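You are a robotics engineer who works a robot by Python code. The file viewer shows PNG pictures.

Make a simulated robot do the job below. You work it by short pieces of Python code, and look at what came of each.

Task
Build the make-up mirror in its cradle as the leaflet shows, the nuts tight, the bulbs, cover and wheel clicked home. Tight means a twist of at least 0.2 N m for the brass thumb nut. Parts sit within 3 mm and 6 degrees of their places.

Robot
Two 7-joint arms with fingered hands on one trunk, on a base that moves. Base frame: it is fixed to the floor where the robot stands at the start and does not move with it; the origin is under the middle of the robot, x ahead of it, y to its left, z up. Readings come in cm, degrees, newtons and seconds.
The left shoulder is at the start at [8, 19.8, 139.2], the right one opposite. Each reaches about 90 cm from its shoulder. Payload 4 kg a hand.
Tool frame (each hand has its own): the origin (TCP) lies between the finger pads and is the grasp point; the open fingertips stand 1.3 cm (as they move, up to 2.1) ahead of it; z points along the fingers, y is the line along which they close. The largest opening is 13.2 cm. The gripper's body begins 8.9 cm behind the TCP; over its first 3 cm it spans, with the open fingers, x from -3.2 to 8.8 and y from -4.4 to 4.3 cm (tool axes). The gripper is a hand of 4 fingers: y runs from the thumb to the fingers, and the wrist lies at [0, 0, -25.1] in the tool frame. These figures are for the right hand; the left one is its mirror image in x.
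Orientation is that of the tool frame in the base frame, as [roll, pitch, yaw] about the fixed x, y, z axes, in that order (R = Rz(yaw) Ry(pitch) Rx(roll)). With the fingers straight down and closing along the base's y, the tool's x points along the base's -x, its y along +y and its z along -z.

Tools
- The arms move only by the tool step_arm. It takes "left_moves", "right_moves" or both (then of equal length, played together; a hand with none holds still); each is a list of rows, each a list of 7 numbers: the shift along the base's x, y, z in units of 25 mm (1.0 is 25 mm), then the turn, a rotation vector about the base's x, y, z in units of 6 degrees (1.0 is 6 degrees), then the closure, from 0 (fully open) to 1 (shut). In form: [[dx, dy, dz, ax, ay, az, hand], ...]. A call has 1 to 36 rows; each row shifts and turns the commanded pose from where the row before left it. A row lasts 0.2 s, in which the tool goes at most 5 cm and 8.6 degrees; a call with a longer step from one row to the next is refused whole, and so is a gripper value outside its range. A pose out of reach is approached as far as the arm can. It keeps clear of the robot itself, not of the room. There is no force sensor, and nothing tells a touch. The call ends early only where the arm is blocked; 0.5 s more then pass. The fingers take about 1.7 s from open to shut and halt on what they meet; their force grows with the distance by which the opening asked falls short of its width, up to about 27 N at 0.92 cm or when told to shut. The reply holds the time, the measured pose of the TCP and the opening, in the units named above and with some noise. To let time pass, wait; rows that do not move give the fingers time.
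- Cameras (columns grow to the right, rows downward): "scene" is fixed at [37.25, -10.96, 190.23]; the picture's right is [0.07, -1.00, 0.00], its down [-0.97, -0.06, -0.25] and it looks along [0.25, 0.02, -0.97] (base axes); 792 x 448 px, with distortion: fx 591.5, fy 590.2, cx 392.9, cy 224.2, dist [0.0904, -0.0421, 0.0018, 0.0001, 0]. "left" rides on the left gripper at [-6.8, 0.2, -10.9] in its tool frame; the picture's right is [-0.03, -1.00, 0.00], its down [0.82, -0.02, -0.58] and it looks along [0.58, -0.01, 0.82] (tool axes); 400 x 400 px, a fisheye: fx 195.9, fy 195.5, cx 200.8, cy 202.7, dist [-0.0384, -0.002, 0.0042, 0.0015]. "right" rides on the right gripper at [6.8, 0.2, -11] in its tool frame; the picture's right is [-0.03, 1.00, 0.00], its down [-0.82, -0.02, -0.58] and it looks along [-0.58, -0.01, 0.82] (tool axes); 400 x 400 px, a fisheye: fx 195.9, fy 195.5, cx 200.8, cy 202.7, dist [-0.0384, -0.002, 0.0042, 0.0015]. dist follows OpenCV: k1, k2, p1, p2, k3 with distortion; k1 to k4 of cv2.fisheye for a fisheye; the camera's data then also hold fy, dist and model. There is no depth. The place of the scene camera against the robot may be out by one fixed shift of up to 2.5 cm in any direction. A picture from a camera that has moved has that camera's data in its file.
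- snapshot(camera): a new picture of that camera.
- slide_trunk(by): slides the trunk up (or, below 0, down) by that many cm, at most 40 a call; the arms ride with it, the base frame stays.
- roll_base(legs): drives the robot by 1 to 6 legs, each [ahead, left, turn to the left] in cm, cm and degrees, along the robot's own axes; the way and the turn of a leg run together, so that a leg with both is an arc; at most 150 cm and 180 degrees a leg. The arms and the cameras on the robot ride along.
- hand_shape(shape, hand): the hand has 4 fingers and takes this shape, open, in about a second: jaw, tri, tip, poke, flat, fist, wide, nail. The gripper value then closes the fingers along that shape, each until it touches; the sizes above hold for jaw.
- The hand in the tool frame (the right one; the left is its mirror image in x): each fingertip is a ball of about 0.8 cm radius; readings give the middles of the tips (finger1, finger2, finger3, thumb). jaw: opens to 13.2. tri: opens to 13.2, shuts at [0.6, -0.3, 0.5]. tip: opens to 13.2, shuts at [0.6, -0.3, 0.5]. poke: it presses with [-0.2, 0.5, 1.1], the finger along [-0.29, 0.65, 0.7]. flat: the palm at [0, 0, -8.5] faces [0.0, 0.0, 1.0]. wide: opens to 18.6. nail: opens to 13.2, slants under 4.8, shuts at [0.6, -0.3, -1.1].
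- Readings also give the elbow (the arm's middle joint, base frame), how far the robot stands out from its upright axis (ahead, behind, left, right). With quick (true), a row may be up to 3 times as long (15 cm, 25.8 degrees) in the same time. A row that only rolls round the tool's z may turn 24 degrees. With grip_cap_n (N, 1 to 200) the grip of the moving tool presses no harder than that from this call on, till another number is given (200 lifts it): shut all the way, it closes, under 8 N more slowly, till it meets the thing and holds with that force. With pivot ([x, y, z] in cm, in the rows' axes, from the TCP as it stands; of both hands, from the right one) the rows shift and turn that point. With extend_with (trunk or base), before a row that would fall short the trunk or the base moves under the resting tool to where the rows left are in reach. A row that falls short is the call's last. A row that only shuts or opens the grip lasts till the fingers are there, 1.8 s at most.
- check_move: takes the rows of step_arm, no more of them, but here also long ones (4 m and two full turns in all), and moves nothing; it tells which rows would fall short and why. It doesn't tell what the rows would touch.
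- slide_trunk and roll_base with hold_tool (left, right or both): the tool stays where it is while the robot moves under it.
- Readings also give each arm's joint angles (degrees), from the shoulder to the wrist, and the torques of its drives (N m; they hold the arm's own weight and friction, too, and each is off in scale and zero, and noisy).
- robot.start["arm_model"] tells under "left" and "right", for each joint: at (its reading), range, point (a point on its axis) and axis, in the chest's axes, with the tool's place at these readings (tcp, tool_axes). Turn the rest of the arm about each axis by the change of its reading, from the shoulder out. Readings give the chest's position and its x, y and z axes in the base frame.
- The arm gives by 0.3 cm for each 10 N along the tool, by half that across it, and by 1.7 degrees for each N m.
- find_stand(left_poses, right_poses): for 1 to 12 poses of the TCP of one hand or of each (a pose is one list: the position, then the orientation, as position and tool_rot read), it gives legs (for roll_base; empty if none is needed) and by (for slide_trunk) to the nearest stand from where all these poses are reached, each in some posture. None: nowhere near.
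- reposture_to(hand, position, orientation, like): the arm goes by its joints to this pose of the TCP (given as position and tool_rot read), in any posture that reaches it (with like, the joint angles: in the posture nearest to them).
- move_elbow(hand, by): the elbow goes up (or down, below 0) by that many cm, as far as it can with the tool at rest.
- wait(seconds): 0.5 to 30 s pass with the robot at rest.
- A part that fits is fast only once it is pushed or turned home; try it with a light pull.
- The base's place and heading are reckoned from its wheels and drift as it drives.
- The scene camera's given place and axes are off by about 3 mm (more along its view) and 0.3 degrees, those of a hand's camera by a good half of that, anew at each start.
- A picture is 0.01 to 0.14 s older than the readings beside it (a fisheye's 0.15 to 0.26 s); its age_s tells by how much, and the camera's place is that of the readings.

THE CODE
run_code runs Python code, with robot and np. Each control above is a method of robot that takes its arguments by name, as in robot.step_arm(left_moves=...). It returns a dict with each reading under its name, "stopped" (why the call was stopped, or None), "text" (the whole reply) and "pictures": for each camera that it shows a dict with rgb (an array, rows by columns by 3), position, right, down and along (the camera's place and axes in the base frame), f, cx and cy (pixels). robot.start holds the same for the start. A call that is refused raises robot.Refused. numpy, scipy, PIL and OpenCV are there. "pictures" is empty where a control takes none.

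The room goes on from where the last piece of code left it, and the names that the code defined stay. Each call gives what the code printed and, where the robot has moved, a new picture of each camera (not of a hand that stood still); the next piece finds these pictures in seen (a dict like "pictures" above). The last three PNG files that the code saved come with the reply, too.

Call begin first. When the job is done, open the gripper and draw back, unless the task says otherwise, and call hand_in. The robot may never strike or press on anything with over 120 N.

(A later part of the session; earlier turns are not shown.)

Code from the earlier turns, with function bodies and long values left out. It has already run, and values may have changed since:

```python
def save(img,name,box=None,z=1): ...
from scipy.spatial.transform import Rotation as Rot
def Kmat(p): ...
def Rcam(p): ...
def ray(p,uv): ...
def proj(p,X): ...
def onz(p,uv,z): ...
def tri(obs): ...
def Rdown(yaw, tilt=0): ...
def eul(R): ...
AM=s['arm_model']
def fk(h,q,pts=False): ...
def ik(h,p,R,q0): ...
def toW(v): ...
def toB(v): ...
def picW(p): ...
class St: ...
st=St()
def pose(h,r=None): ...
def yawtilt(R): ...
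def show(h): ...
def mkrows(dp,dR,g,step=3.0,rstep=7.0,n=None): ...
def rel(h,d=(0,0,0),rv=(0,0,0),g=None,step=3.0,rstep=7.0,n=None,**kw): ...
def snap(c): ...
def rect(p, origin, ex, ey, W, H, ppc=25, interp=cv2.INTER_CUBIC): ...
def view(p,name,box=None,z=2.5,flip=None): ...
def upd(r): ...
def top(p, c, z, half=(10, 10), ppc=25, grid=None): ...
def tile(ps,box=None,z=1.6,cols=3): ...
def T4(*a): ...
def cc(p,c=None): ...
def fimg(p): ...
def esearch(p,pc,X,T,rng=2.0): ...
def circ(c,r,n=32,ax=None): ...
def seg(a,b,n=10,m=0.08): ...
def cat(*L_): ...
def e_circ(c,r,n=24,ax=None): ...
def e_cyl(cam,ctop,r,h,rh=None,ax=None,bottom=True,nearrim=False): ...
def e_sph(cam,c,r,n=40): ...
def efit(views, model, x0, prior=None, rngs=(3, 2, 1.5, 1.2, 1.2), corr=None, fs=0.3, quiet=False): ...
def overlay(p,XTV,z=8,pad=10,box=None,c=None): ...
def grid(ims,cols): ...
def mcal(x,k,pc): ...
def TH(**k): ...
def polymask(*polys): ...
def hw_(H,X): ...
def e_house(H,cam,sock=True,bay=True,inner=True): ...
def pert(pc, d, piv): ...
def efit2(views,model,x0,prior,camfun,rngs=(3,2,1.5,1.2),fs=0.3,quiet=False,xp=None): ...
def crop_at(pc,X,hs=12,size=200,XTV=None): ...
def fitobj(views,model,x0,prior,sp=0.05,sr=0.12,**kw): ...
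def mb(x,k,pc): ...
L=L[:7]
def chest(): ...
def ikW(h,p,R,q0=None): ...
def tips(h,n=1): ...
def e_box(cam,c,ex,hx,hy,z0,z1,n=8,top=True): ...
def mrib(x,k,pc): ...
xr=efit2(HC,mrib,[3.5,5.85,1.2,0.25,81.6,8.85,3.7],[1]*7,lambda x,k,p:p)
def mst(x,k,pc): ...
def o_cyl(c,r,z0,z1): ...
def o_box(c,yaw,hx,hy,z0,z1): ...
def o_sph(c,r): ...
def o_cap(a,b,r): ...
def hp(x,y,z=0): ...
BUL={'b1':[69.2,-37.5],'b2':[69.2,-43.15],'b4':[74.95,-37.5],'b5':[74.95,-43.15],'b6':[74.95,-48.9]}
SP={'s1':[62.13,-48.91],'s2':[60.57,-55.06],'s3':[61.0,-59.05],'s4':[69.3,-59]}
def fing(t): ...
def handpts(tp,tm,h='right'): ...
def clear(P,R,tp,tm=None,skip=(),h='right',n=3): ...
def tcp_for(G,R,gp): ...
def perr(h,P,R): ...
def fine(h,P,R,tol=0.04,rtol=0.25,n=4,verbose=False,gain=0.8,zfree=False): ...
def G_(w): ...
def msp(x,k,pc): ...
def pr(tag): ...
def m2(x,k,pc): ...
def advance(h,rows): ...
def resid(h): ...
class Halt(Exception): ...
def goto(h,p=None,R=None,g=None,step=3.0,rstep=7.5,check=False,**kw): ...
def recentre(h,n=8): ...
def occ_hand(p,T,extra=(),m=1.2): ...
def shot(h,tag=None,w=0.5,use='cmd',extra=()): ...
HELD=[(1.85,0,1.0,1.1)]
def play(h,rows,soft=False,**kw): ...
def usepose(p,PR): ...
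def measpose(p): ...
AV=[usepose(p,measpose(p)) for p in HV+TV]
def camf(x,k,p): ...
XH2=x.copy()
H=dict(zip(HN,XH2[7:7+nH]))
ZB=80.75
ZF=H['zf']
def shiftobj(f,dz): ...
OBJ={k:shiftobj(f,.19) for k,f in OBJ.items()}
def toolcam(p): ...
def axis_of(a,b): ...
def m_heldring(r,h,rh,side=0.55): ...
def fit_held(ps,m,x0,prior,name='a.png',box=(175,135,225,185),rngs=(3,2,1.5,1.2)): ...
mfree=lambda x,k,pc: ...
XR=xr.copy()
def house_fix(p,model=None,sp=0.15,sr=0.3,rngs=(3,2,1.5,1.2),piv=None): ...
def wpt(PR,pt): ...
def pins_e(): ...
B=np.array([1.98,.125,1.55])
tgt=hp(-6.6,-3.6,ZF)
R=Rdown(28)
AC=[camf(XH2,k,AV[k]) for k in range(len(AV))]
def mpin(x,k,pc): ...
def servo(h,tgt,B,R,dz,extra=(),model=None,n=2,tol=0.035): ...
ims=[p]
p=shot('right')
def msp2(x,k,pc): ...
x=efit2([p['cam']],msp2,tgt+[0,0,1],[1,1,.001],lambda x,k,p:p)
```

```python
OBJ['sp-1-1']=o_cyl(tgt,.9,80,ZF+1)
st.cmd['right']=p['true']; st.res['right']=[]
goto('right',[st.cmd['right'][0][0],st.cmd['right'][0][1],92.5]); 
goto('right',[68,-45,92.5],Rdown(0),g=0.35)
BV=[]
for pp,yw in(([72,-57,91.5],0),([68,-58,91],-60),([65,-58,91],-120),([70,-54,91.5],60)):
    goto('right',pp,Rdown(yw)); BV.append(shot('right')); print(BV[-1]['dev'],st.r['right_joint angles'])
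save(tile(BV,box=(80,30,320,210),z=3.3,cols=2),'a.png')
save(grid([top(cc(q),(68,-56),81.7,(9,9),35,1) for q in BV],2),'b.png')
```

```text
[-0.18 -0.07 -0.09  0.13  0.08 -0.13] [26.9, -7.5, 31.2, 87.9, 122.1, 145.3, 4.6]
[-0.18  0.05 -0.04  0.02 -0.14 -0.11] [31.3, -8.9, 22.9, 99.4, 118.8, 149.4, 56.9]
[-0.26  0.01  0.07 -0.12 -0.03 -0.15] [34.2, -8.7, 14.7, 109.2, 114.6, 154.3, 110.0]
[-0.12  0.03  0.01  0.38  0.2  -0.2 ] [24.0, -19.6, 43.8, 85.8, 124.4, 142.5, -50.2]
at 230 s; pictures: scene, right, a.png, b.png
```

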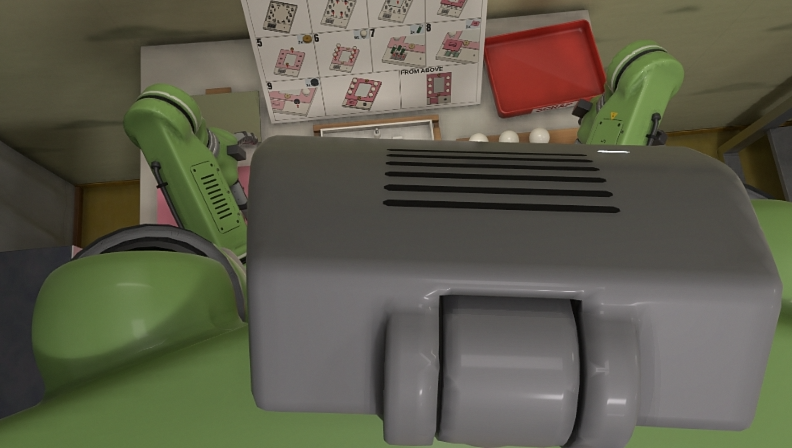

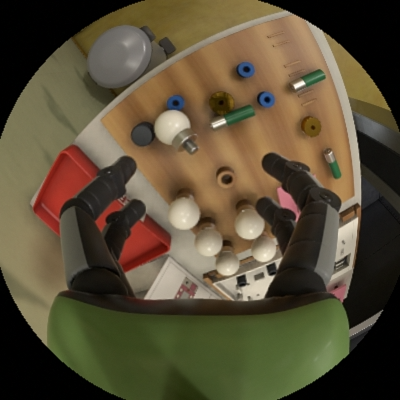

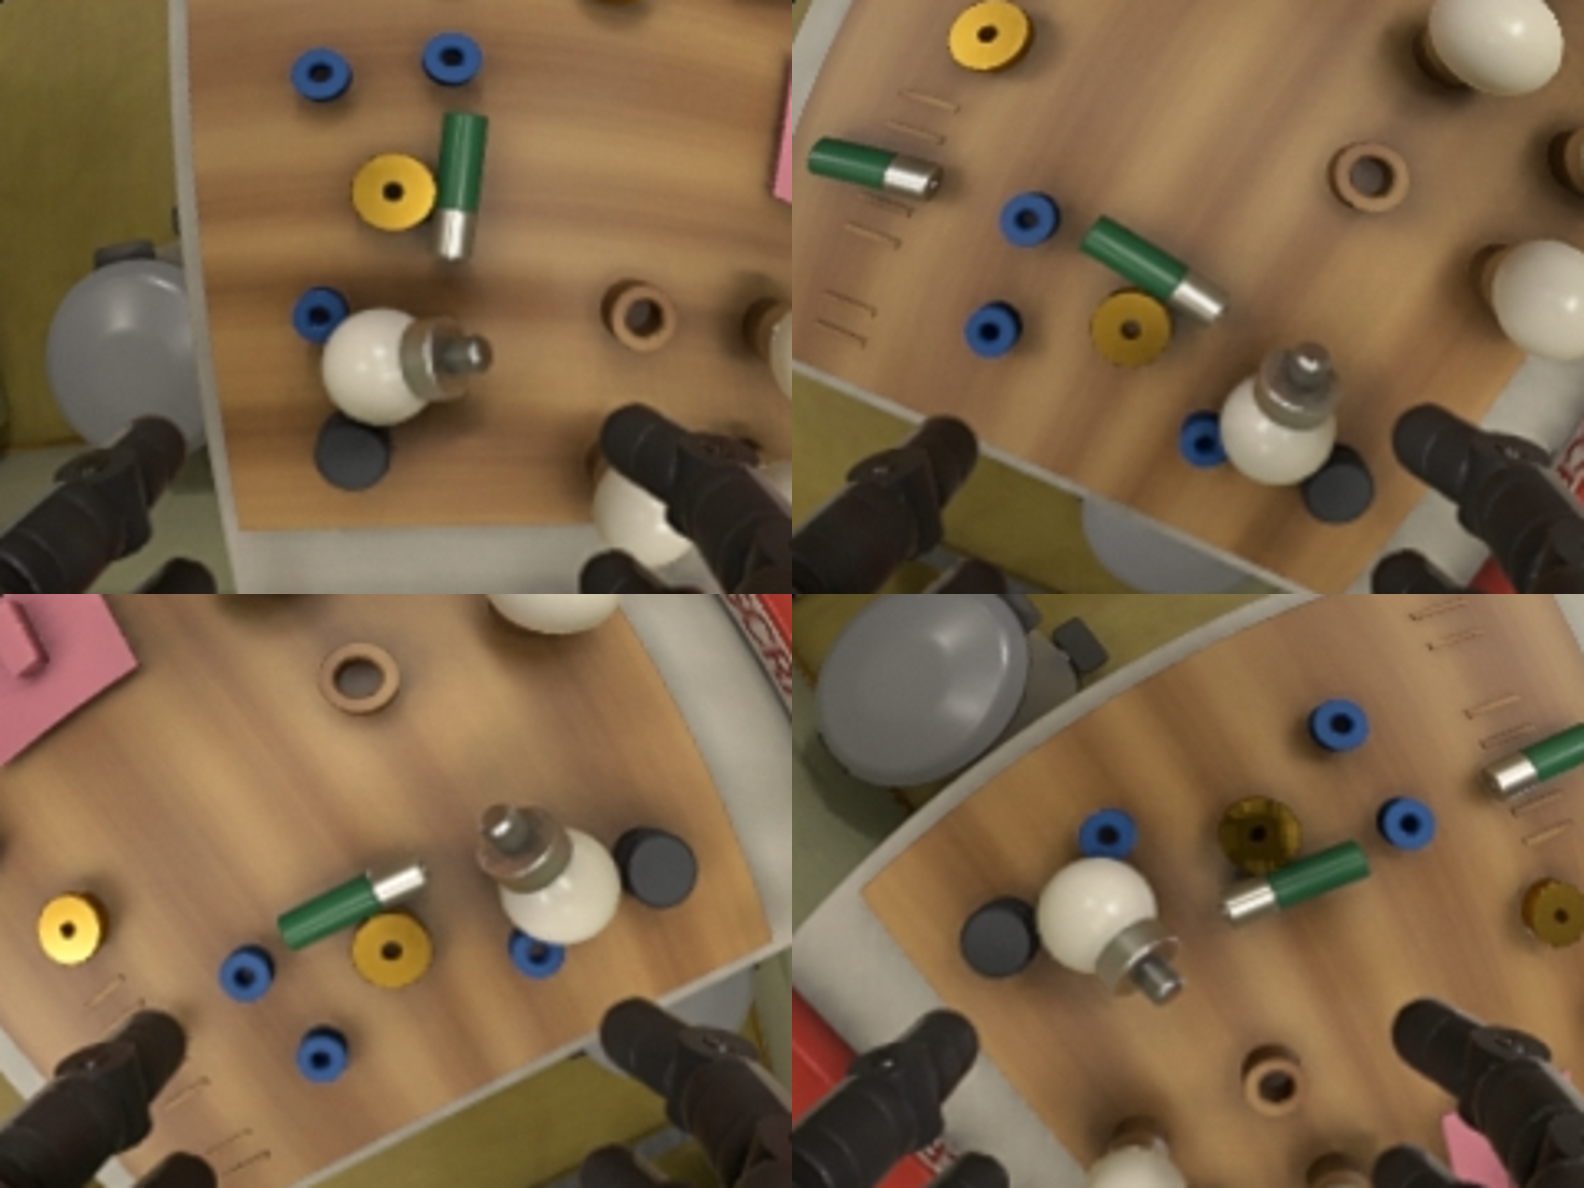

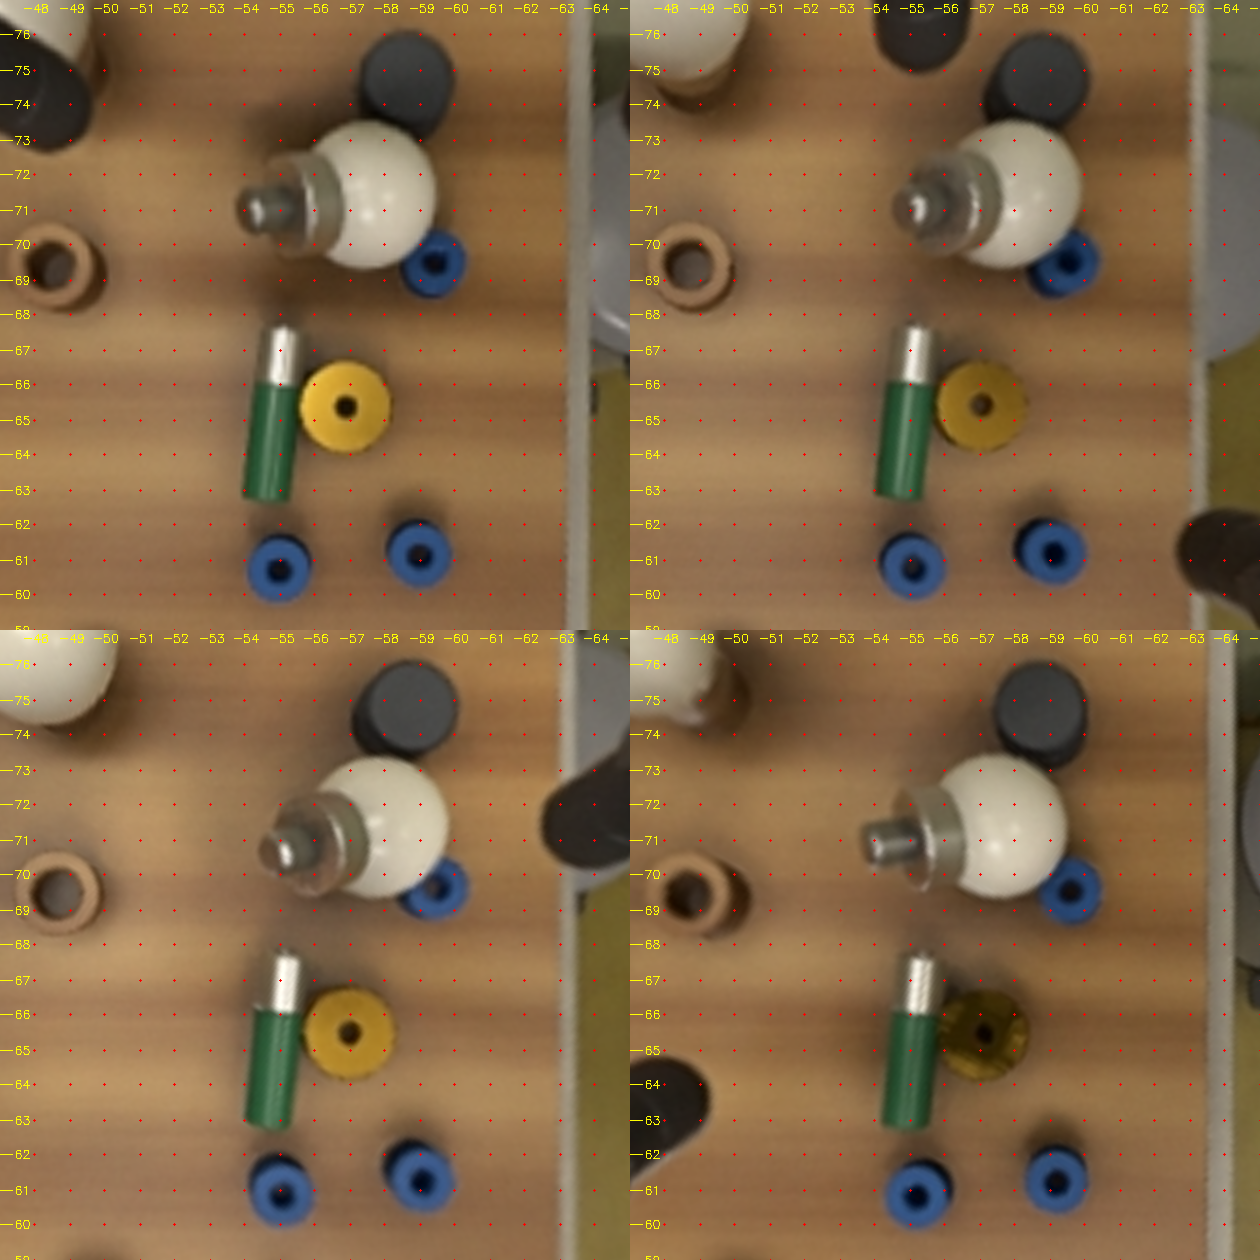

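```python
dv=np.mean([q['dev'] for q in BV],0); P_,R_=st.cmd['right']; st.cmd['right']=(P_+dv[:3],Rot.from_rotvec(np.radians(dv[3:]))*R_)
BVm=[usepose(q,q['meas']) for q in BV]
def e_side(cam,a,b,r,n=6):
    a=np.array(a,float); b=np.array(b,float); A=(b-a)/np.linalg.norm(b-a); w=cam-a; w=w-A*(w@A); D=np.linalg.norm(w); w/=D; t=np.cross(A,w); o=[]
    for sg in(-1,1):
        N=w*r/D+sg*t*np.sqrt(1-r*r/D/D); o.append(seg(a+N*r,b+N*r,n,.15))
    return cat(*o)
def sdir(az,el): return np.array([np.cos(np.radians(el))*np.cos(np.radians(az)),np.cos(np.radians(el))*np.sin(np.radians(az)),np.sin(np.radians(el))])
def e_bulb(cam,c,A,d):
    rs,rc,l1,rt,l2=d; c=np.array(c,float)
    X,T,v=e_sph(cam,c,rs,48); w=X-c; v=(w@A)<np.sqrt(rs*rs-rc*rc)*0.55
    o=[(X,T,v),e_side(cam,c+A*1.6,c+A*l1,rc),e_side(cam,c+A*(l1+.2),c+A*(l2-.1),rt)]
    X,T,N=circ(c+A*l1,rc,32,A); vv=cam-X; f=(N*vv).sum(1); fa=(vv@A)>0; o.append((X,T,np.where(fa,True,f>0)))
    X,T,N=circ(c+A*l2,rt*.9,16,A); vv=cam-X; f=(N*vv).sum(1); o.append((X,T,np.where((vv@A)>0,f<0,f>0)))
    X,T,v=cat(*o)
    # hide what the globe covers
    dd=X-cam; t=np.clip(((c-cam)@dd.T)/(dd*dd).sum(1),0,1); hid=np.linalg.norm(cam+dd*t[:,None]-c,axis=1)<rs-0.03
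    return X,T,v&~hid
print(tri([(cc(BVm[k]),(80+(a-(k%2)*792)/3.3-.35,30+(b-(k//2)*594)/3.3-.35)) for k,(a,b) in enumerate([(477,354),(1310,358),(498,822),(1167,990)])]))
print(tri([(cc(BVm[k]),(80+(a-(k%2)*792)/3.3-.35,30+(b-(k//2)*594)/3.3-.35)) for k,(a,b) in enumerate([(382,366),(1279,428),(561,885),(1097,915)])]))
mf=lambda x,k,pc: e_bulb(pc['position'],x[:3],sdir(x[3],x[4]),x[5:10])
xf=fitobj(BVm,mf,[71.2,-57.5,82.75,100,45,2,1.3,2.6,.55,4.1],[.5,.5,.5,10,10,.2,.2,.3,.2,.4],rngs=(4,3,2,1.5,1.2)); print(xf)
save(grid([overlay(c,mf(xf,0,c),z=400,pad=5) for c in st.cams],4),'a.png')
def mo(x,k,pc):
    cam=pc['position']
    return cat(e_cyl(cam,[x[0],x[1],x[2]],.89,.98,.36),e_cyl(cam,[x[3],x[4],x[2]],.89,.98,.36),e_cyl(cam,x[5:8],x[8],x[7]-x[2]+1,x[9],nearrim=True),e_cyl(cam,x[10:13],1.25,1.15,.3),e_cyl(cam,x[13:16],x[16],x[15]-x[2]+1))
xo=fitobj(BVm,mo,[*SP['s2'],81.75,*SP['s3'],69.2,-48.9,82.4,1.1,.68,65.2,-57,81.9,74.3,-58.5,82.5,1.25],[.5]*17); print(xo)
save(grid([overlay(c,mo(xo,0,c),z=3,box=(80,30,320,210)) for c in st.cams],2),'b.png')
```

```text
(array([ 70.11, -54.6 ,  84.15]), [0.5, 0.2, 0.6, 0.3])
(array([ 70.99, -57.49,  82.47]), [0.9, 0.4, 1.0, 0.2])
fit n 262 med|r| 0.20
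[ 70.98 -57.49  82.41  94.03  41.92   1.9    1.33   2.52   0.62   3.48]
fit n 888 med|r| 0.19
[ 60.62 -55.04  81.85  61.03 -59.04  69.17 -48.73  82.18   1.16   0.72  65.24 -56.95  81.92  74.34 -58.63  82.21   1.34]
at 230 s; pictures: a.png, b.png
```

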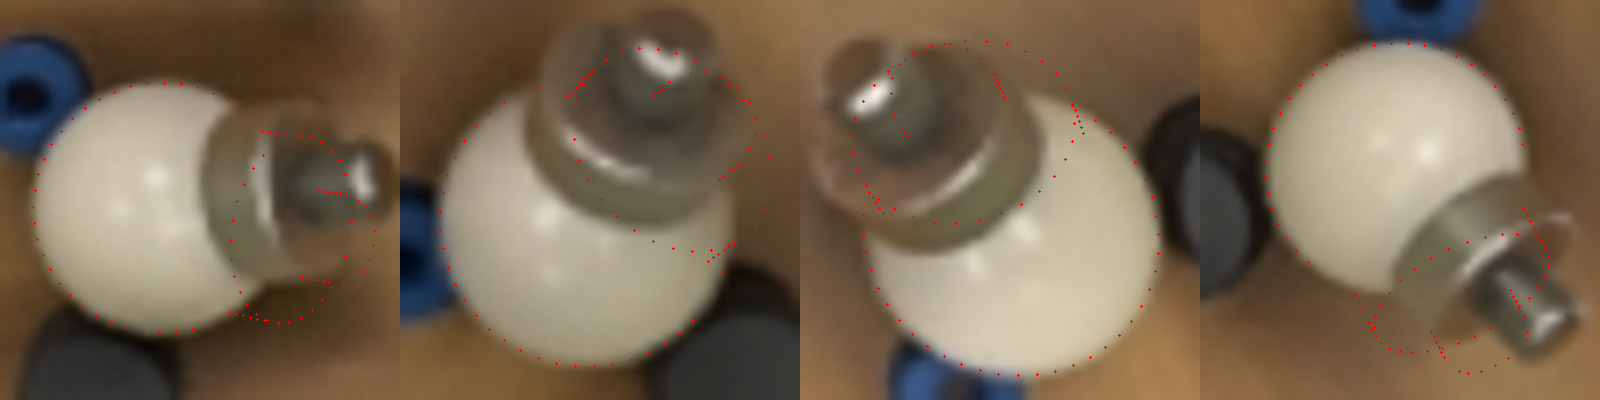

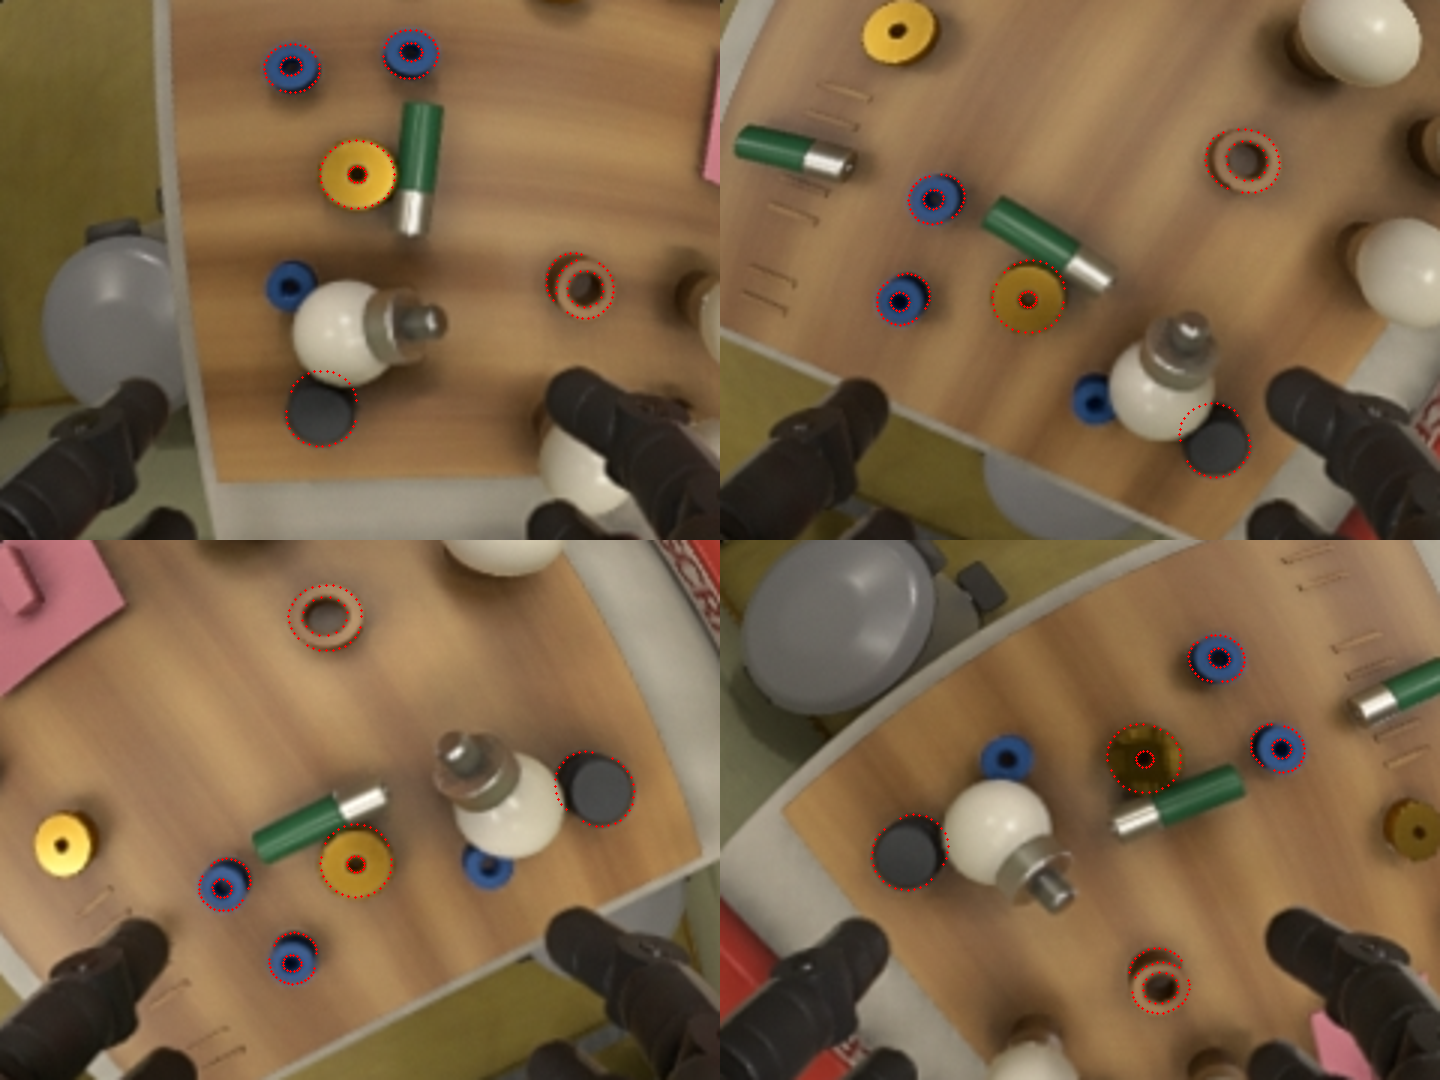

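```python
xf=fitobj(BVm,mf,[70.99,-57.49,82.47,107,29,1.85,1.3,2.2,.55,3.5],[.5,.5,.5,10,10,.2,.2,.3,.2,.4],rngs=(3,2,1.5,1.2)); print(xf)
save(grid([overlay(c,mf(xf,0,c),z=400,pad=5) for c in st.cams],4),'a.png')
def Rgen(az,tilt,roll):
    # fingers lean by tilt toward azimuth az; roll turns about the tool axis (as yaw does when upright)
    return Rdown(az,tilt)*Rot.from_euler('z',-roll,degrees=True)
def margin(h,q):
    lo,hi=np.array(AM[h]['range']).T; return np.minimum(q-lo,hi-q)
def ik_best(h,P_,R_,q0,dzs=(0,)):
    c,A=chest(); best=None
    for dz in dzs:
        q,e=ik(h,A.T@(np.array(P_)-c-[0,0,dz]),A.T@R_.as_matrix(),np.array(q0,float))
        if best is None or e<best[1]-1e-3: best=(q,e,dz)
    return best
for az in range(-180,180,45):
    row=[]
    for tl in(15,30,45,60,75):
        R_=Rgen(az,tl,-az); q,e,dz=ik_best('right',[69.2,-50,84.5],R_,[20,-15,30,90,130,130,10])
        row.append('%s'%(q.round().astype(int).tolist() if e<.05 else '--'))
    print(az,' '.join(row))
```

```text
fit n 347 med|r| 0.16
[ 71.   -57.5   82.35 107.03  31.69   1.91   1.29   2.54   0.57   3.76]
-180 [15, -7, 30, 73, 118, 145, 16] [13, 3, 35, 48, 106, 156, 9] [11, 25, 21, 26, 103, 157, 9] -- --
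-135 [9, -11, 28, 82, 116, 137, 27] [1, -4, 29, 67, 98, 146, 25] [-4, 6, 27, 49, 85, 152, 25] [-7, 26, 10, 31, 79, 153, 32] --
-90 [6, -18, 24, 94, 123, 121, 39] [-5, -17, 22, 91, 109, 120, 50] [-14, -13, 19, 83, 94, 122, 58] [-21, -7, 15, 71, 79, 127, 65] [-25, 3, 8, 55, 65, 133, 72]
-45 [12, -24, 22, 102, 139, 106, 44] [3, -30, 18, 107, 135, 85, 64] [-8, -33, 13, 106, 120, 71, 90] [-19, -32, 9, 99, 97, 70, 116] [-27, -28, 6, 86, 74, 80, 134]
0 [22, -25, 22, 103, 153, 104, 35] -- -- -- [57, -47, 39, 65, 112, -64, 167]
45 [29, -19, 24, 95, 155, 118, 23] -- -- -- --
90 [28, -11, 26, 85, 144, 135, 14] [36, -5, 24, 74, 149, 143, 2] [42, 5, 20, 60, 152, 151, -9] [46, 19, 10, 42, 156, 154, -19] --
135 [22, -7, 29, 75, 129, 145, 11] [25, 3, 33, 51, 123, 156, -1] [27, 23, 22, 29, 124, 159, -6] -- --
at 230 s; pictures: a.png
```

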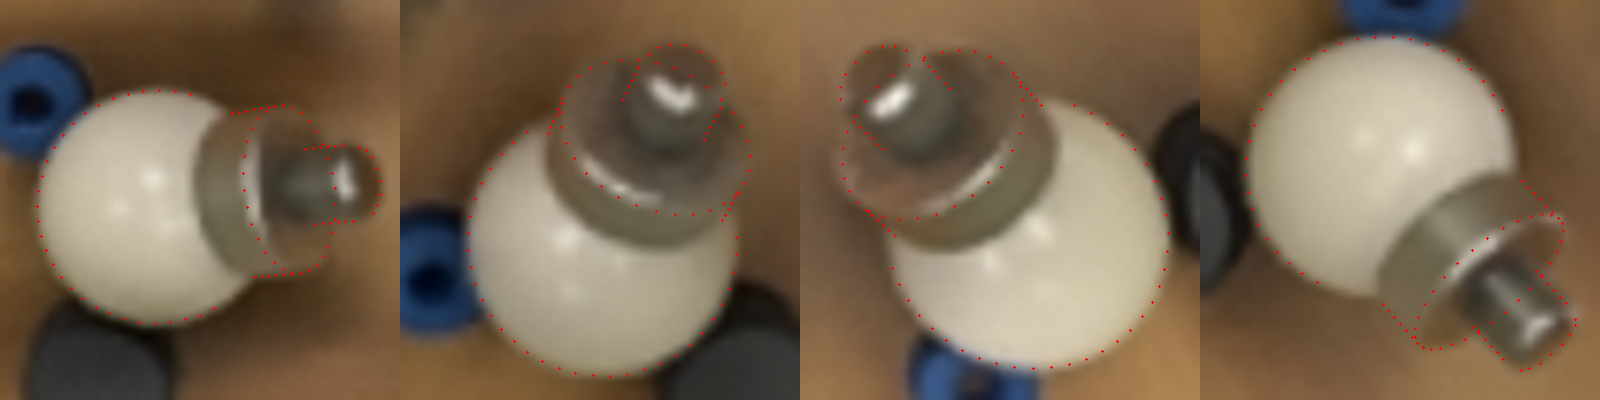

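```python
BD=[1.9,1.3,2.53,.58,3.76]
SP={'s2':[60.62,-55.04],'s3':[61.03,-59.04],'s4':[69.3,-59.35]}
for k,c in SP.items(): OBJ[k]=o_cyl(c,.9,80,81.85)
OBJ['wheel']=o_cyl([74.34,-58.63],1.34,80,82.35); OBJ['n2']=o_cyl([65.24,-56.95],1.27,80,81.95); OBJ['b3h']=o_cyl([69.17,-48.75],1.16,80,82.2)
OBJ['bat3']=o_cap([63.3,-54.6,81.45],[66.9,-55.1,81.45],.72); OBJ['board']=lambda X: X[:,2]-ZB-.15
cb=np.array([71.0,-57.5,82.5]); GPB=np.array([1.7,0,.55])
for yw in(107,112,117,122):
    R=Rdown(yw,31); P=tcp_for(cb,R,GPB)
    print(yw,clear(P,R,3.2,skip=['fallen']),clear(P,R,2.6,1.3,skip=['fallen']),ikW('right',P,R))
for yw in(-30,-45,-60,135):
    R=Rdown(yw,0); P=tcp_for([69.17,-48.75,83.96],R,GPB); print(yw,clear(P,R,3.2,skip=['fallen']))
```

```text
107 [(-0.15, 'wheel'), (0.12, 's4'), (0.79, 'board')] [(-0.2, 'wheel'), (-0.07, 's4'), (0.79, 'board')] (array([  38.31,   10.31,   28.25,   46.01,  142.29,  142.27, -109.14]), np.float64(8.600368566831815e-05))
112 [(-0.02, 's4'), (0.12, 'wheel'), (0.79, 'board')] [(-0.15, 's4'), (0.01, 'wheel'), (0.79, 'board')] (array([  37.24,   11.47,   28.8 ,   43.41,  139.95,  142.88, -113.86]), np.float64(8.986898180975726e-05))
117 [(-0.12, 's4'), (0.39, 'wheel'), (0.79, 'board')] [(-0.16, 's4'), (0.25, 'wheel'), (0.79, 'board')] (array([  36.14,   12.53,   29.37,   40.91,  137.75,  143.22, -118.36]), np.float64(9.323874551466678e-05))
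122 [(-0.16, 's4'), (0.66, 'wheel'), (0.79, 'board')] [(-0.16, 's4'), (0.49, 'wheel'), (0.79, 'board')] (array([  35.02,   13.48,   29.95,   38.53,  135.68,  143.33, -122.64]), np.float64(9.61294845982583e-05))
-30 [(-0.94, 'b6'), (-0.26, 'b6h'), (-0.16, 'b2')]
-45 [(-2.1, 'b6'), (-0.48, 'b6h'), (0.15, 'b5')]
-60 [(-2.26, 'b6'), (-0.14, 'b6h'), (0.48, 'b5')]
135 [(-2.33, 'b2'), (-0.48, 'b2h'), (0.14, 'b5')]
at 230 s; pictures: none, as the robot has not moved
```

```python
for yw in(-120,-135,-150):
    R=Rdown(yw,0); P=tcp_for([69.17,-48.75,83.96],R,GPB); print(yw,clear(P,R,3.2,skip=['fallen']),ikW('right',P,R,[20,-20,30,100,125,135,140]))
R=Rdown(112,31); zt=R.apply([0,0,1]); P=tcp_for(cb+[0,0,.2],R,GPB)
for a in(0,1,2,3,4,6,8): print(a,clear(P-zt*a,R,3.2))
goto('right',[70,-56,92],Rdown(112,0),g=G_(4.9))
goto('right',P-zt*8,R); goto('right',P-zt*4,R,step=1.5); p=shot('right'); print(p['dev'],st.r['right_joint angles'])
mf2=lambda x,k,pc: e_bulb(pc['position'],x[:3],sdir(x[3],x[4]),BD)
x=fitobj(BVm+[usepose(p,p['meas'])],mf2,[*cb,107,31],[.5,.5,.5,10,10]); print(x,st.pert[-1])
save(overlay(st.cams[-1],mf2(x,0,st.cams[-1]),z=5,box=(110,80,290,260)),'a.png')
```

```text
-120 [(-0.15, 'b6'), (1.14, 'b6h'), (1.93, 'b3h')] (array([ 18.82, -15.96,  23.49,  94.22, 134.79, 127.23, 145.42]), np.float64(1.947375004008326e-05))
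-135 [(1.04, 'b2'), (1.04, 'b6'), (1.93, 'b3h')] (array([ 18.57, -16.06,  22.24,  95.81, 134.55, 127.61, 160.44]), np.float64(3.1476280505026394e-05))
-150 [(-0.11, 'b2'), (1.11, 'b2h'), (1.74, 'bat3')] (array([ 18.33,   1.04, -12.03, 116.  , 131.08, 133.05, 172.  ]), np.float64(0.1752689291874486))
0 [(0.15, 's4'), (0.17, 'wheel'), (0.21, 'fallen')]
1 [(0.18, 'fallen'), (0.47, 'wheel'), (0.9, 's4')]
2 [(0.46, 'fallen'), (1.26, 'wheel'), (1.76, 's4')]
3 [(0.99, 'fallen'), (2.11, 'wheel'), (2.62, 's4')]
4 [(1.68, 'fallen'), (2.97, 'wheel'), (3.5, 's4')]
6 [(3.33, 'fallen'), (4.68, 'wheel'), (5.35, 's4')]
8 [(5.13, 'fallen'), (6.43, 'wheel'), (7.26, 's4')]
[ 0.1   0.18  0.02  0.05 -0.1  -0.1 ] [38.5, 10.0, 40.6, 34.8, 136.4, 147.0, -117.9]
fit n 415 med|r| 0.18
[ 71.02 -57.49  82.33 105.75  26.98] [-0.05 -0.1   0.01 -0.04  0.04 -0.  ]
at 235 s; pictures: scene, right, a.png
```

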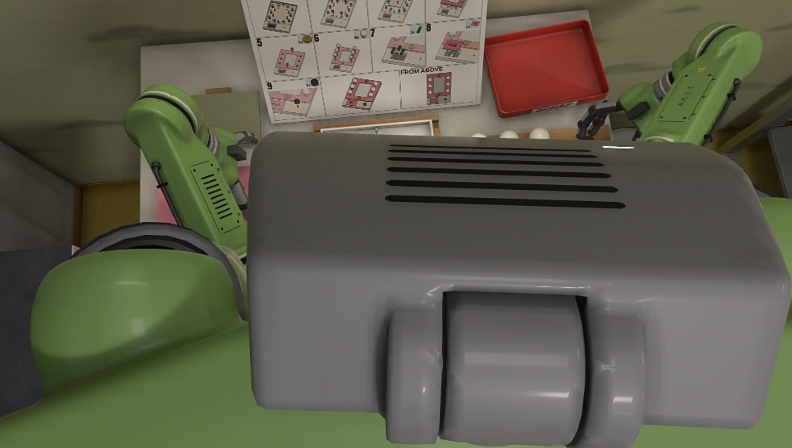

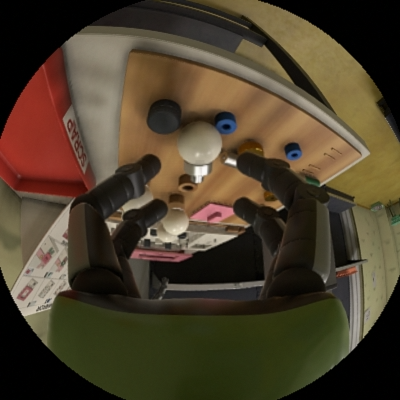

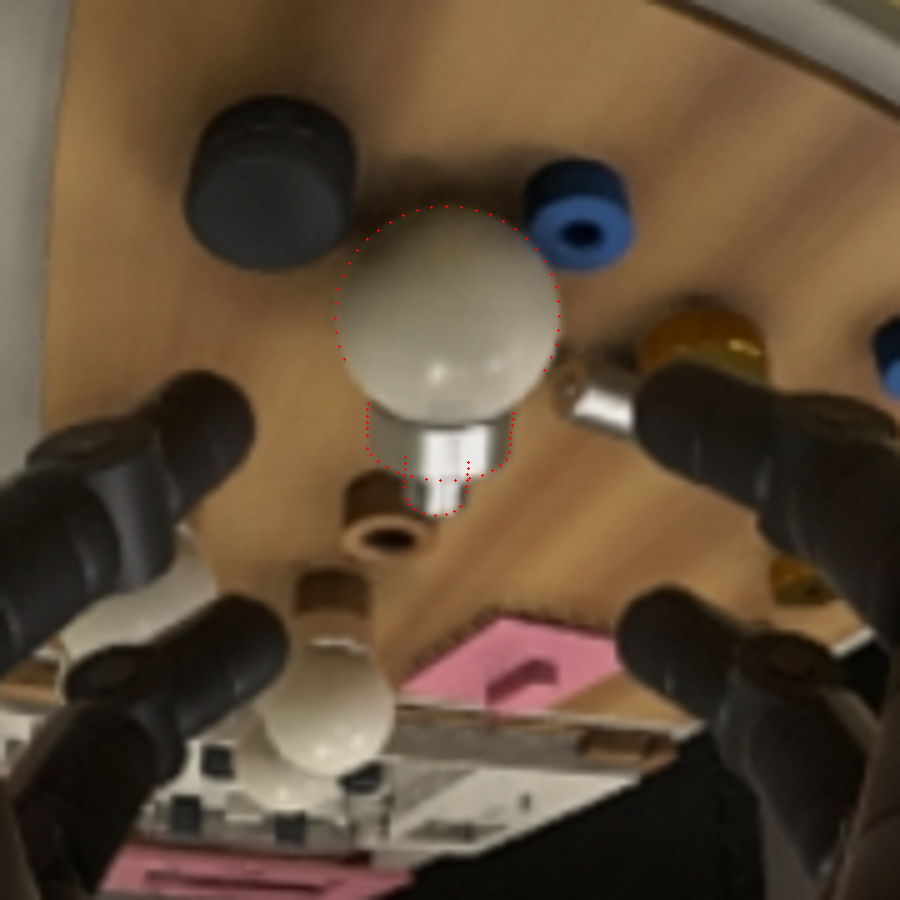

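```python
pob=p
def mo2(x,k,pc):
    cam=pc['position']; zb=x[0]
    e4=e_cyl(cam,[x[8],x[9],x[3]],x[10],x[3]-zb,.36,nearrim=True)
    if k<4: e4=(e4[0],e4[1],e4[2]&False)
    return cat(e_cyl(cam,[x[1],x[2],x[3]],x[10],x[3]-zb,.36,nearrim=True),e_cyl(cam,x[4:7],x[7],x[6]-zb,nearrim=False),e4,e_cyl(cam,x[11:14],1.16,x[13]-zb,.72,nearrim=True),e_bulb(cam,x[14:17],sdir(106,29),BD))
VV=BVm+[usepose(pob,pob['meas'])]
x=fitobj(VV,mo2,[80.6,*SP['s3'],81.8,74.34,-58.63,82.2,1.34,*SP['s4'],.9,69.17,-48.73,82.1,71,-57.5,82.4],[.5]*17); print(x,st.sd[:17]); print(st.pert)
save(overlay(st.cams[-1],mo2(x,4,st.cams[-1]),z=7,box=(130,90,310,210)),'a.png')
```

```text
fit n 1151 med|r| 0.19
[ 80.57  60.97 -59.04  81.58  74.43 -58.64  82.03   1.34  69.38 -59.46   0.89  69.24 -48.62  81.92  71.01 -57.49  82.31] [0.03 0.03 0.03 0.03 0.03 0.02 0.03 0.01 0.02 0.03 0.   0.03 0.03 0.03 0.02 0.02 0.03]
[[ 0.07 -0.01 -0.01  0.04  0.04  0.03]
 [-0.02  0.05  0.06 -0.    0.03 -0.11]
 [ 0.02  0.08 -0.1   0.03  0.06 -0.16]
 [-0.02  0.    0.03  0.11  0.05 -0.03]
 [-0.06 -0.12  0.02 -0.02  0.01  0.17]]
at 235 s; pictures: a.png
```

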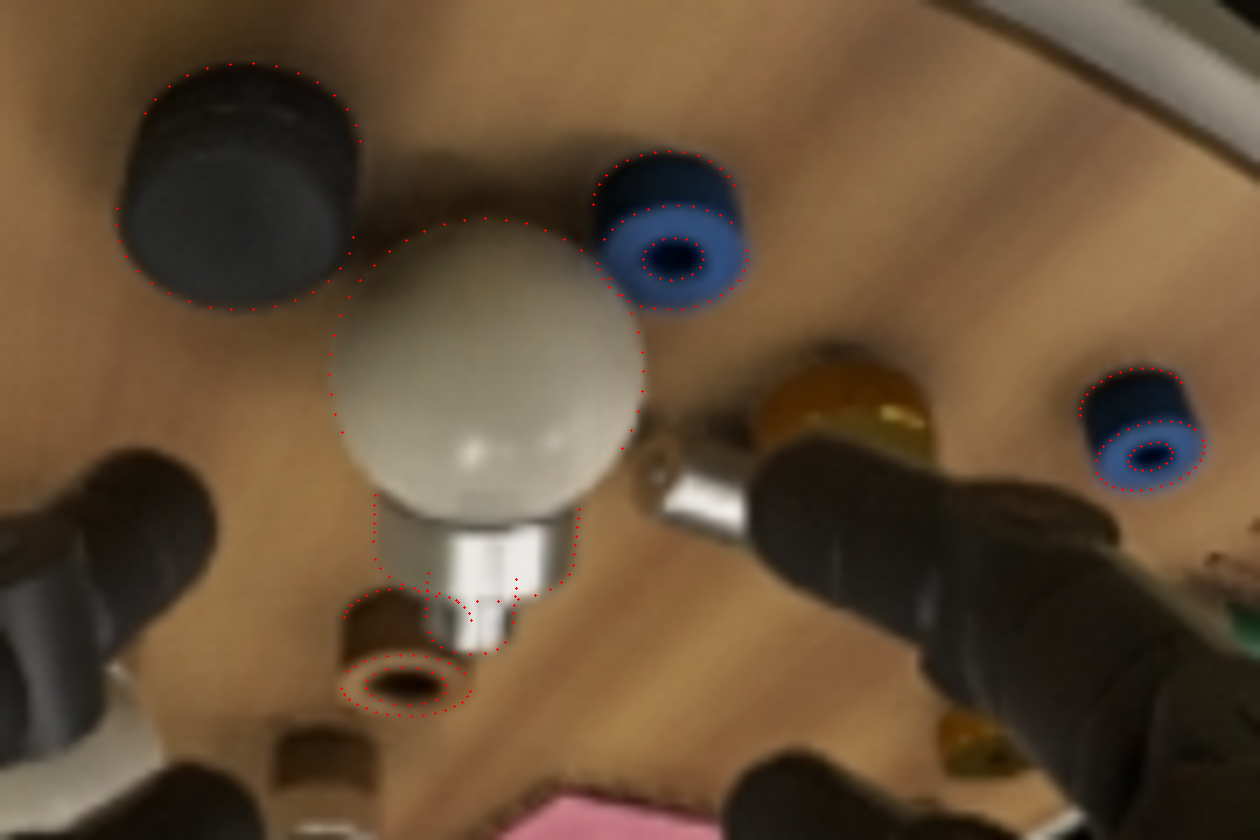

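```python
ZB=80.6; cb=np.array([71.0,-57.5,82.35]); GPB=np.array([1.7,0,.6])
R=Rdown(108,29); zt=R.apply([0,0,1]); P=tcp_for(cb+[0,0,.1],R,GPB)-[.04,.06,.04]
goto('right',P-zt*2,R,step=1); goto('right',P,R,step=.5); pa=shot('right'); print(pa['dev'])
rel('right',g=1,grip_cap_n=7); upd(robot.wait(seconds=1)); pb=shot('right'); print(pb['dev'],pb['tips'])
rel('right',[0,0,2],step=.5); pc_=shot('right'); print(pc_['dev'],pc_['tips'])
save(tile([pa,pb,pc_],box=(130,110,270,250),z=3.6),'a.png')
```

```text
[-0.07  0.04 -0.01  0.08 -0.16  0.04]
[-0.07  0.04 -0.01  0.08 -0.16  0.03] [[ 1.8   2.43  0.48]
 [-1.78  1.11  0.57]
 [-1.76 -1.08  0.55]
 [ 1.82 -2.38  0.47]]
[ 0.13  0.1  -0.02  0.23 -0.18  0.05] [[ 1.8   2.43  0.48]
 [-1.78  1.11  0.57]
 [-1.79 -1.21  0.49]
 [ 1.82 -2.38  0.47]]
at 242 s; pictures: scene, right, a.png
```

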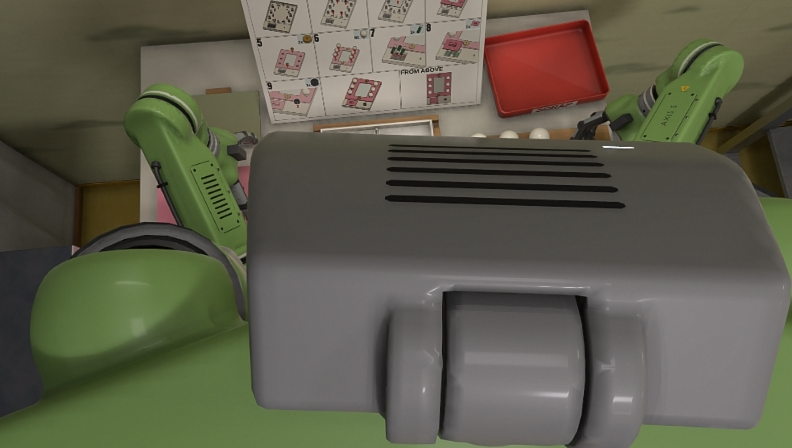

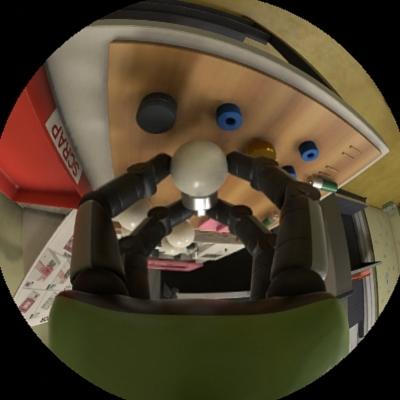

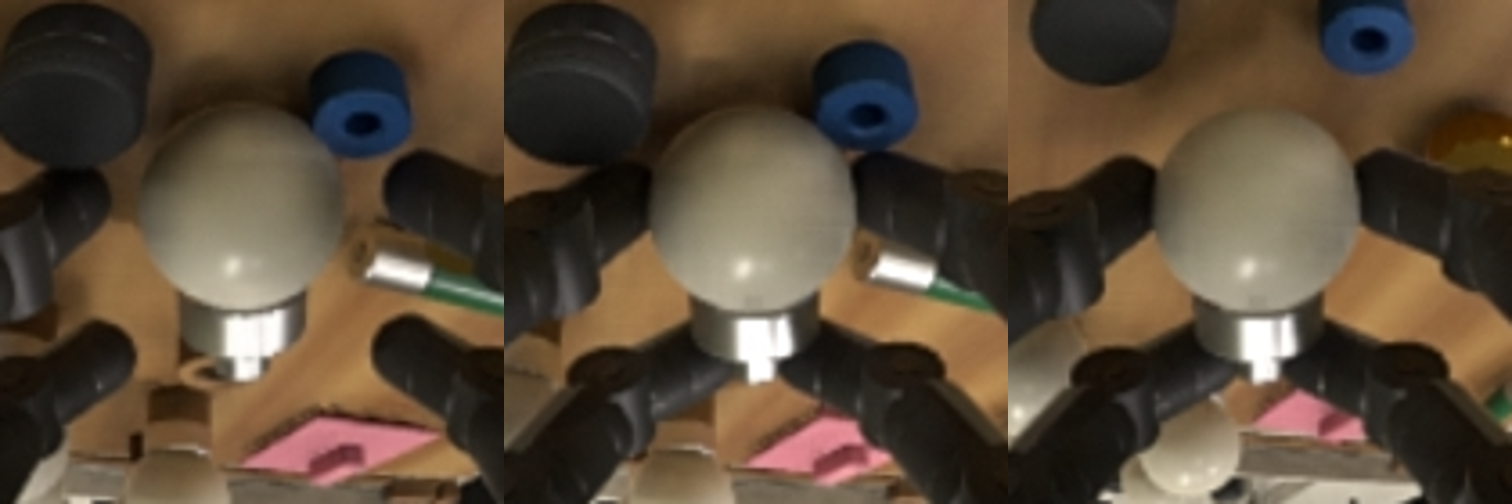

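```python
rel('right',[0,0,7],step=1.5)
goto('right',[69,-55,92],Rdown(108,0)); goto('right',[68,-54,92],Rdown(0,0)); goto('right',[68,-52,92],Rdown(-135,0)); show('right')
p=shot('right',extra=[(1.6,0,.5,2.0),(-1,0,.5,1.3)])
mhb=lambda x,k,pc: e_bulb(pc['position'],x[:3],sdir(x[3],x[4]),BD)
xh=fit_held([p,pc_],mhb,[1.6,.1,.5,180,0],[.5,.5,.3,10,10],box=(150,120,250,220))
```

```text
right p [ 67.9  -51.97  92.01] yaw,tilt,roll [-135.1    0.1   -0.2] w 2.51 q [21.9, -11.4, 19.6, 106.9, 114.4, 154.4, 137.0] t 252.3
fit n 129 med|r| 0.25
held [  1.6    0.05   0.55 180.93   1.24] sd [0.01 0.   0.02 0.16 0.46]
at 253 s; pictures: scene, right, a.png
```

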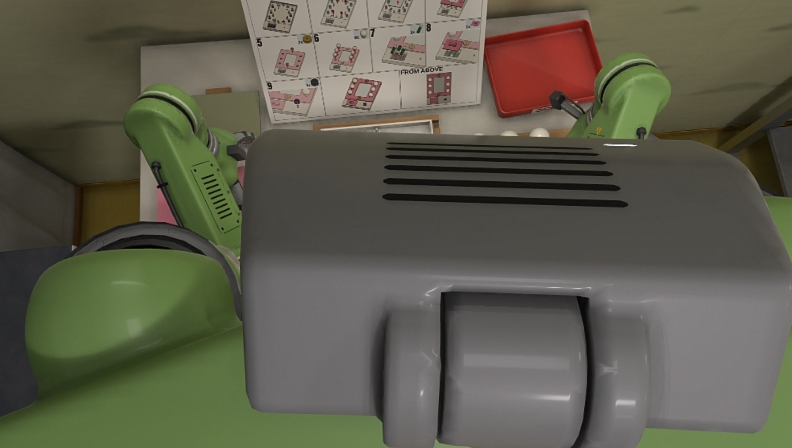

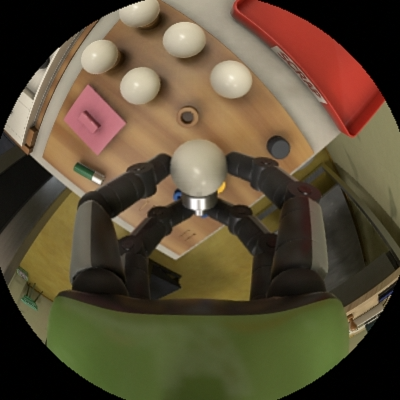

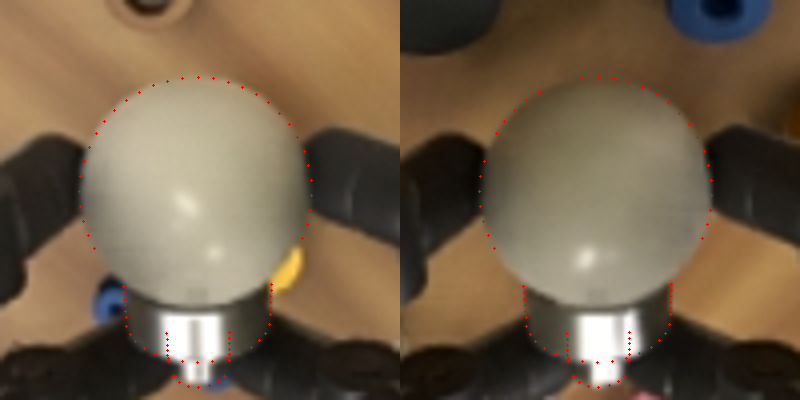

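```python
names=list(BUL.keys())
def mbul(x,k,pc):
    cam=pc['position']; o=[]; Cs=[np.array([x[1+2*i],x[2+2*i],x[0]]) for i in range(len(names))]
    for i,c in enumerate(Cs):
        X,T,v=e_sph(cam,c,1.9,32); v=(X[:,2]-c[2])>-1.0
        for j,c2 in enumerate(Cs):
            if j!=i:
                dd=X-cam; dd/=np.linalg.norm(dd,axis=1)[:,None]; t=dd@(c2-cam); v&=np.linalg.norm(cam+dd*t[:,None]-c2,axis=1)>2.1
        o.append((X,T,v))
    o.append(e_cyl(cam,x[11:14],1.16,1.4,.72,nearrim=True)); return cat(*o)
def mp(q): return usepose(q,measpose(q))
VV=[mp(q) for q in [L[5],L[6],BV[1],BV[3],p]]
xb=fitobj(VV,mbul,[84.7]+sum([BUL[k] for k in names],[])+[69.2,-48.7,82],[.5]*14); print(xb); print(st.pert[-1],p['dev'])
for i,k in enumerate(names): BUL[k]=xb[1+2*i:3+2*i].tolist(); OBJ[k]=o_sph([*BUL[k],xb[0]],1.9); OBJ[k+'h']=o_cyl(BUL[k],1.3,80,83.3)
ZBULB=xb[0]; TEE=xb[11:14].copy(); OBJ.pop('fallen')
off=p['dev'][:3]+st.pert[-1][:3]; P_,R_=st.cmd['right']; st.cmd['right']=(P_+off*.7,R_)
R=Rdown(-135); P=tcp_for(TEE+[0,0,1.76],R,xh[:3]); print(clear(P,R,3.2))
goto('right',P+[0,0,7],R); goto('right',P+[0,0,1],R,step=1.5); pa=shot('right'); print(pa['dev'])
goto('right',P,R,step=.25); pb=shot('right'); print(pb['dev'])
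save(tile([pa,pb],box=(110,60,290,250),z=3.6,cols=2),'a.png')
```

```text
fit n 866 med|r| 0.16
[ 84.57  69.31 -37.07  69.29 -42.87  75.33 -37.09  75.31 -42.91  75.3  -48.73  69.24 -48.71  81.94]
[ 0.01  0.02 -0.02 -0.04 -0.16 -0.01] [-0.21  0.04  0.    0.    0.24  0.13]
[(1.26, 'b2'), (1.38, 'b6'), (1.74, 'b3h')]
[ 0.08  0.13  0.02 -0.05 -0.1   0.17]
[ 0.09 -0.08  0.09  0.09 -0.06  0.12]
at 257 s; pictures: scene, right, a.png
```

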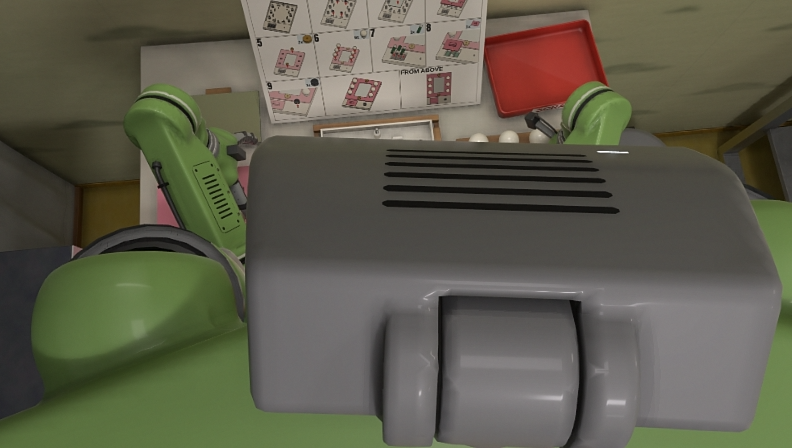

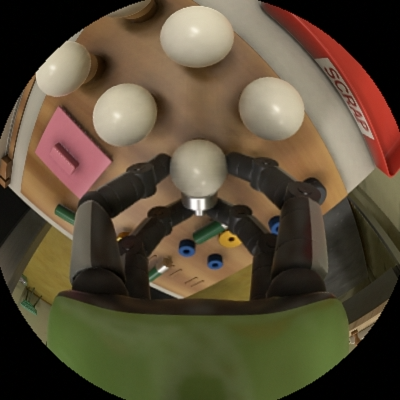

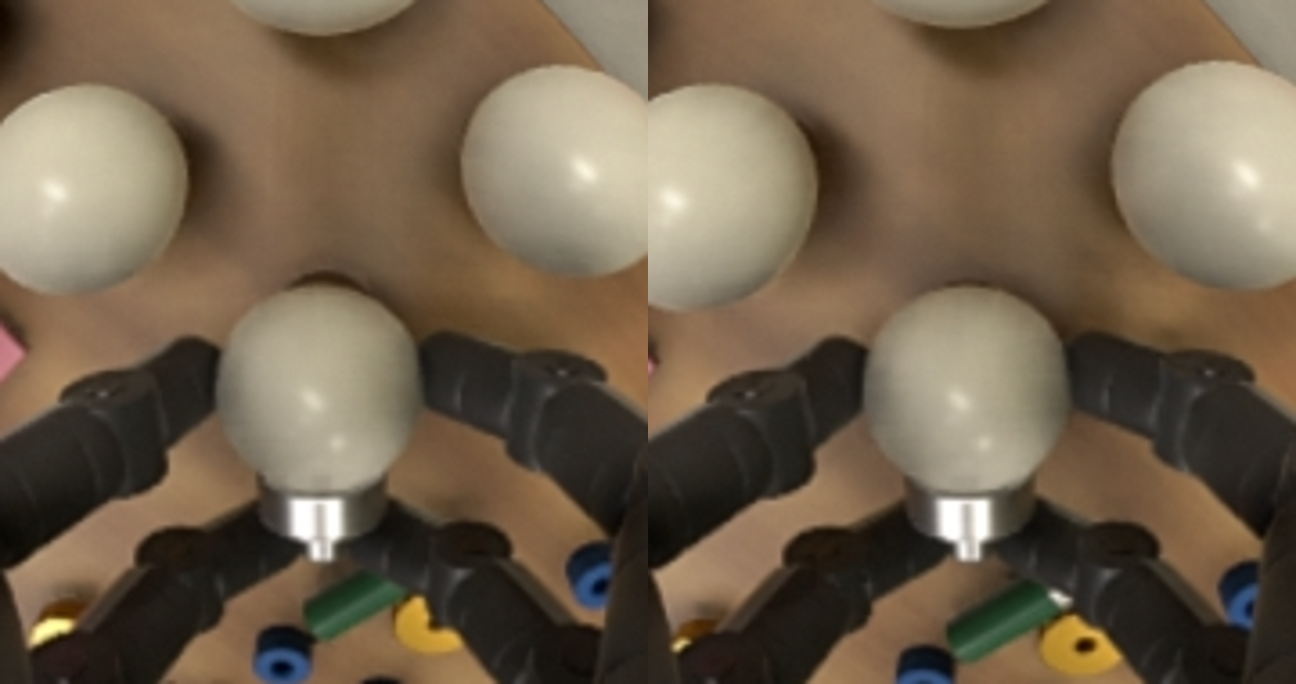

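```python
rel('right',[0,0,-.1]); pa=shot('right'); print(pa['dev'])
rel('right',g=G_(4.2)); pb=shot('right'); pc_=shot('right',w=1.5); print(pb['tips'])
save(tile([pa,pb,pc_],box=(130,110,270,250),z=3.6),'a.png')
```

```text
[ 0.08 -0.07  0.17  0.08 -0.07  0.12]
[[ 1.78  2.9   0.49]
 [-1.77  2.91  0.51]
 [-1.9  -2.84  0.49]
 [ 1.77 -2.89  0.52]]
at 261 s; pictures: scene, right, a.png
```

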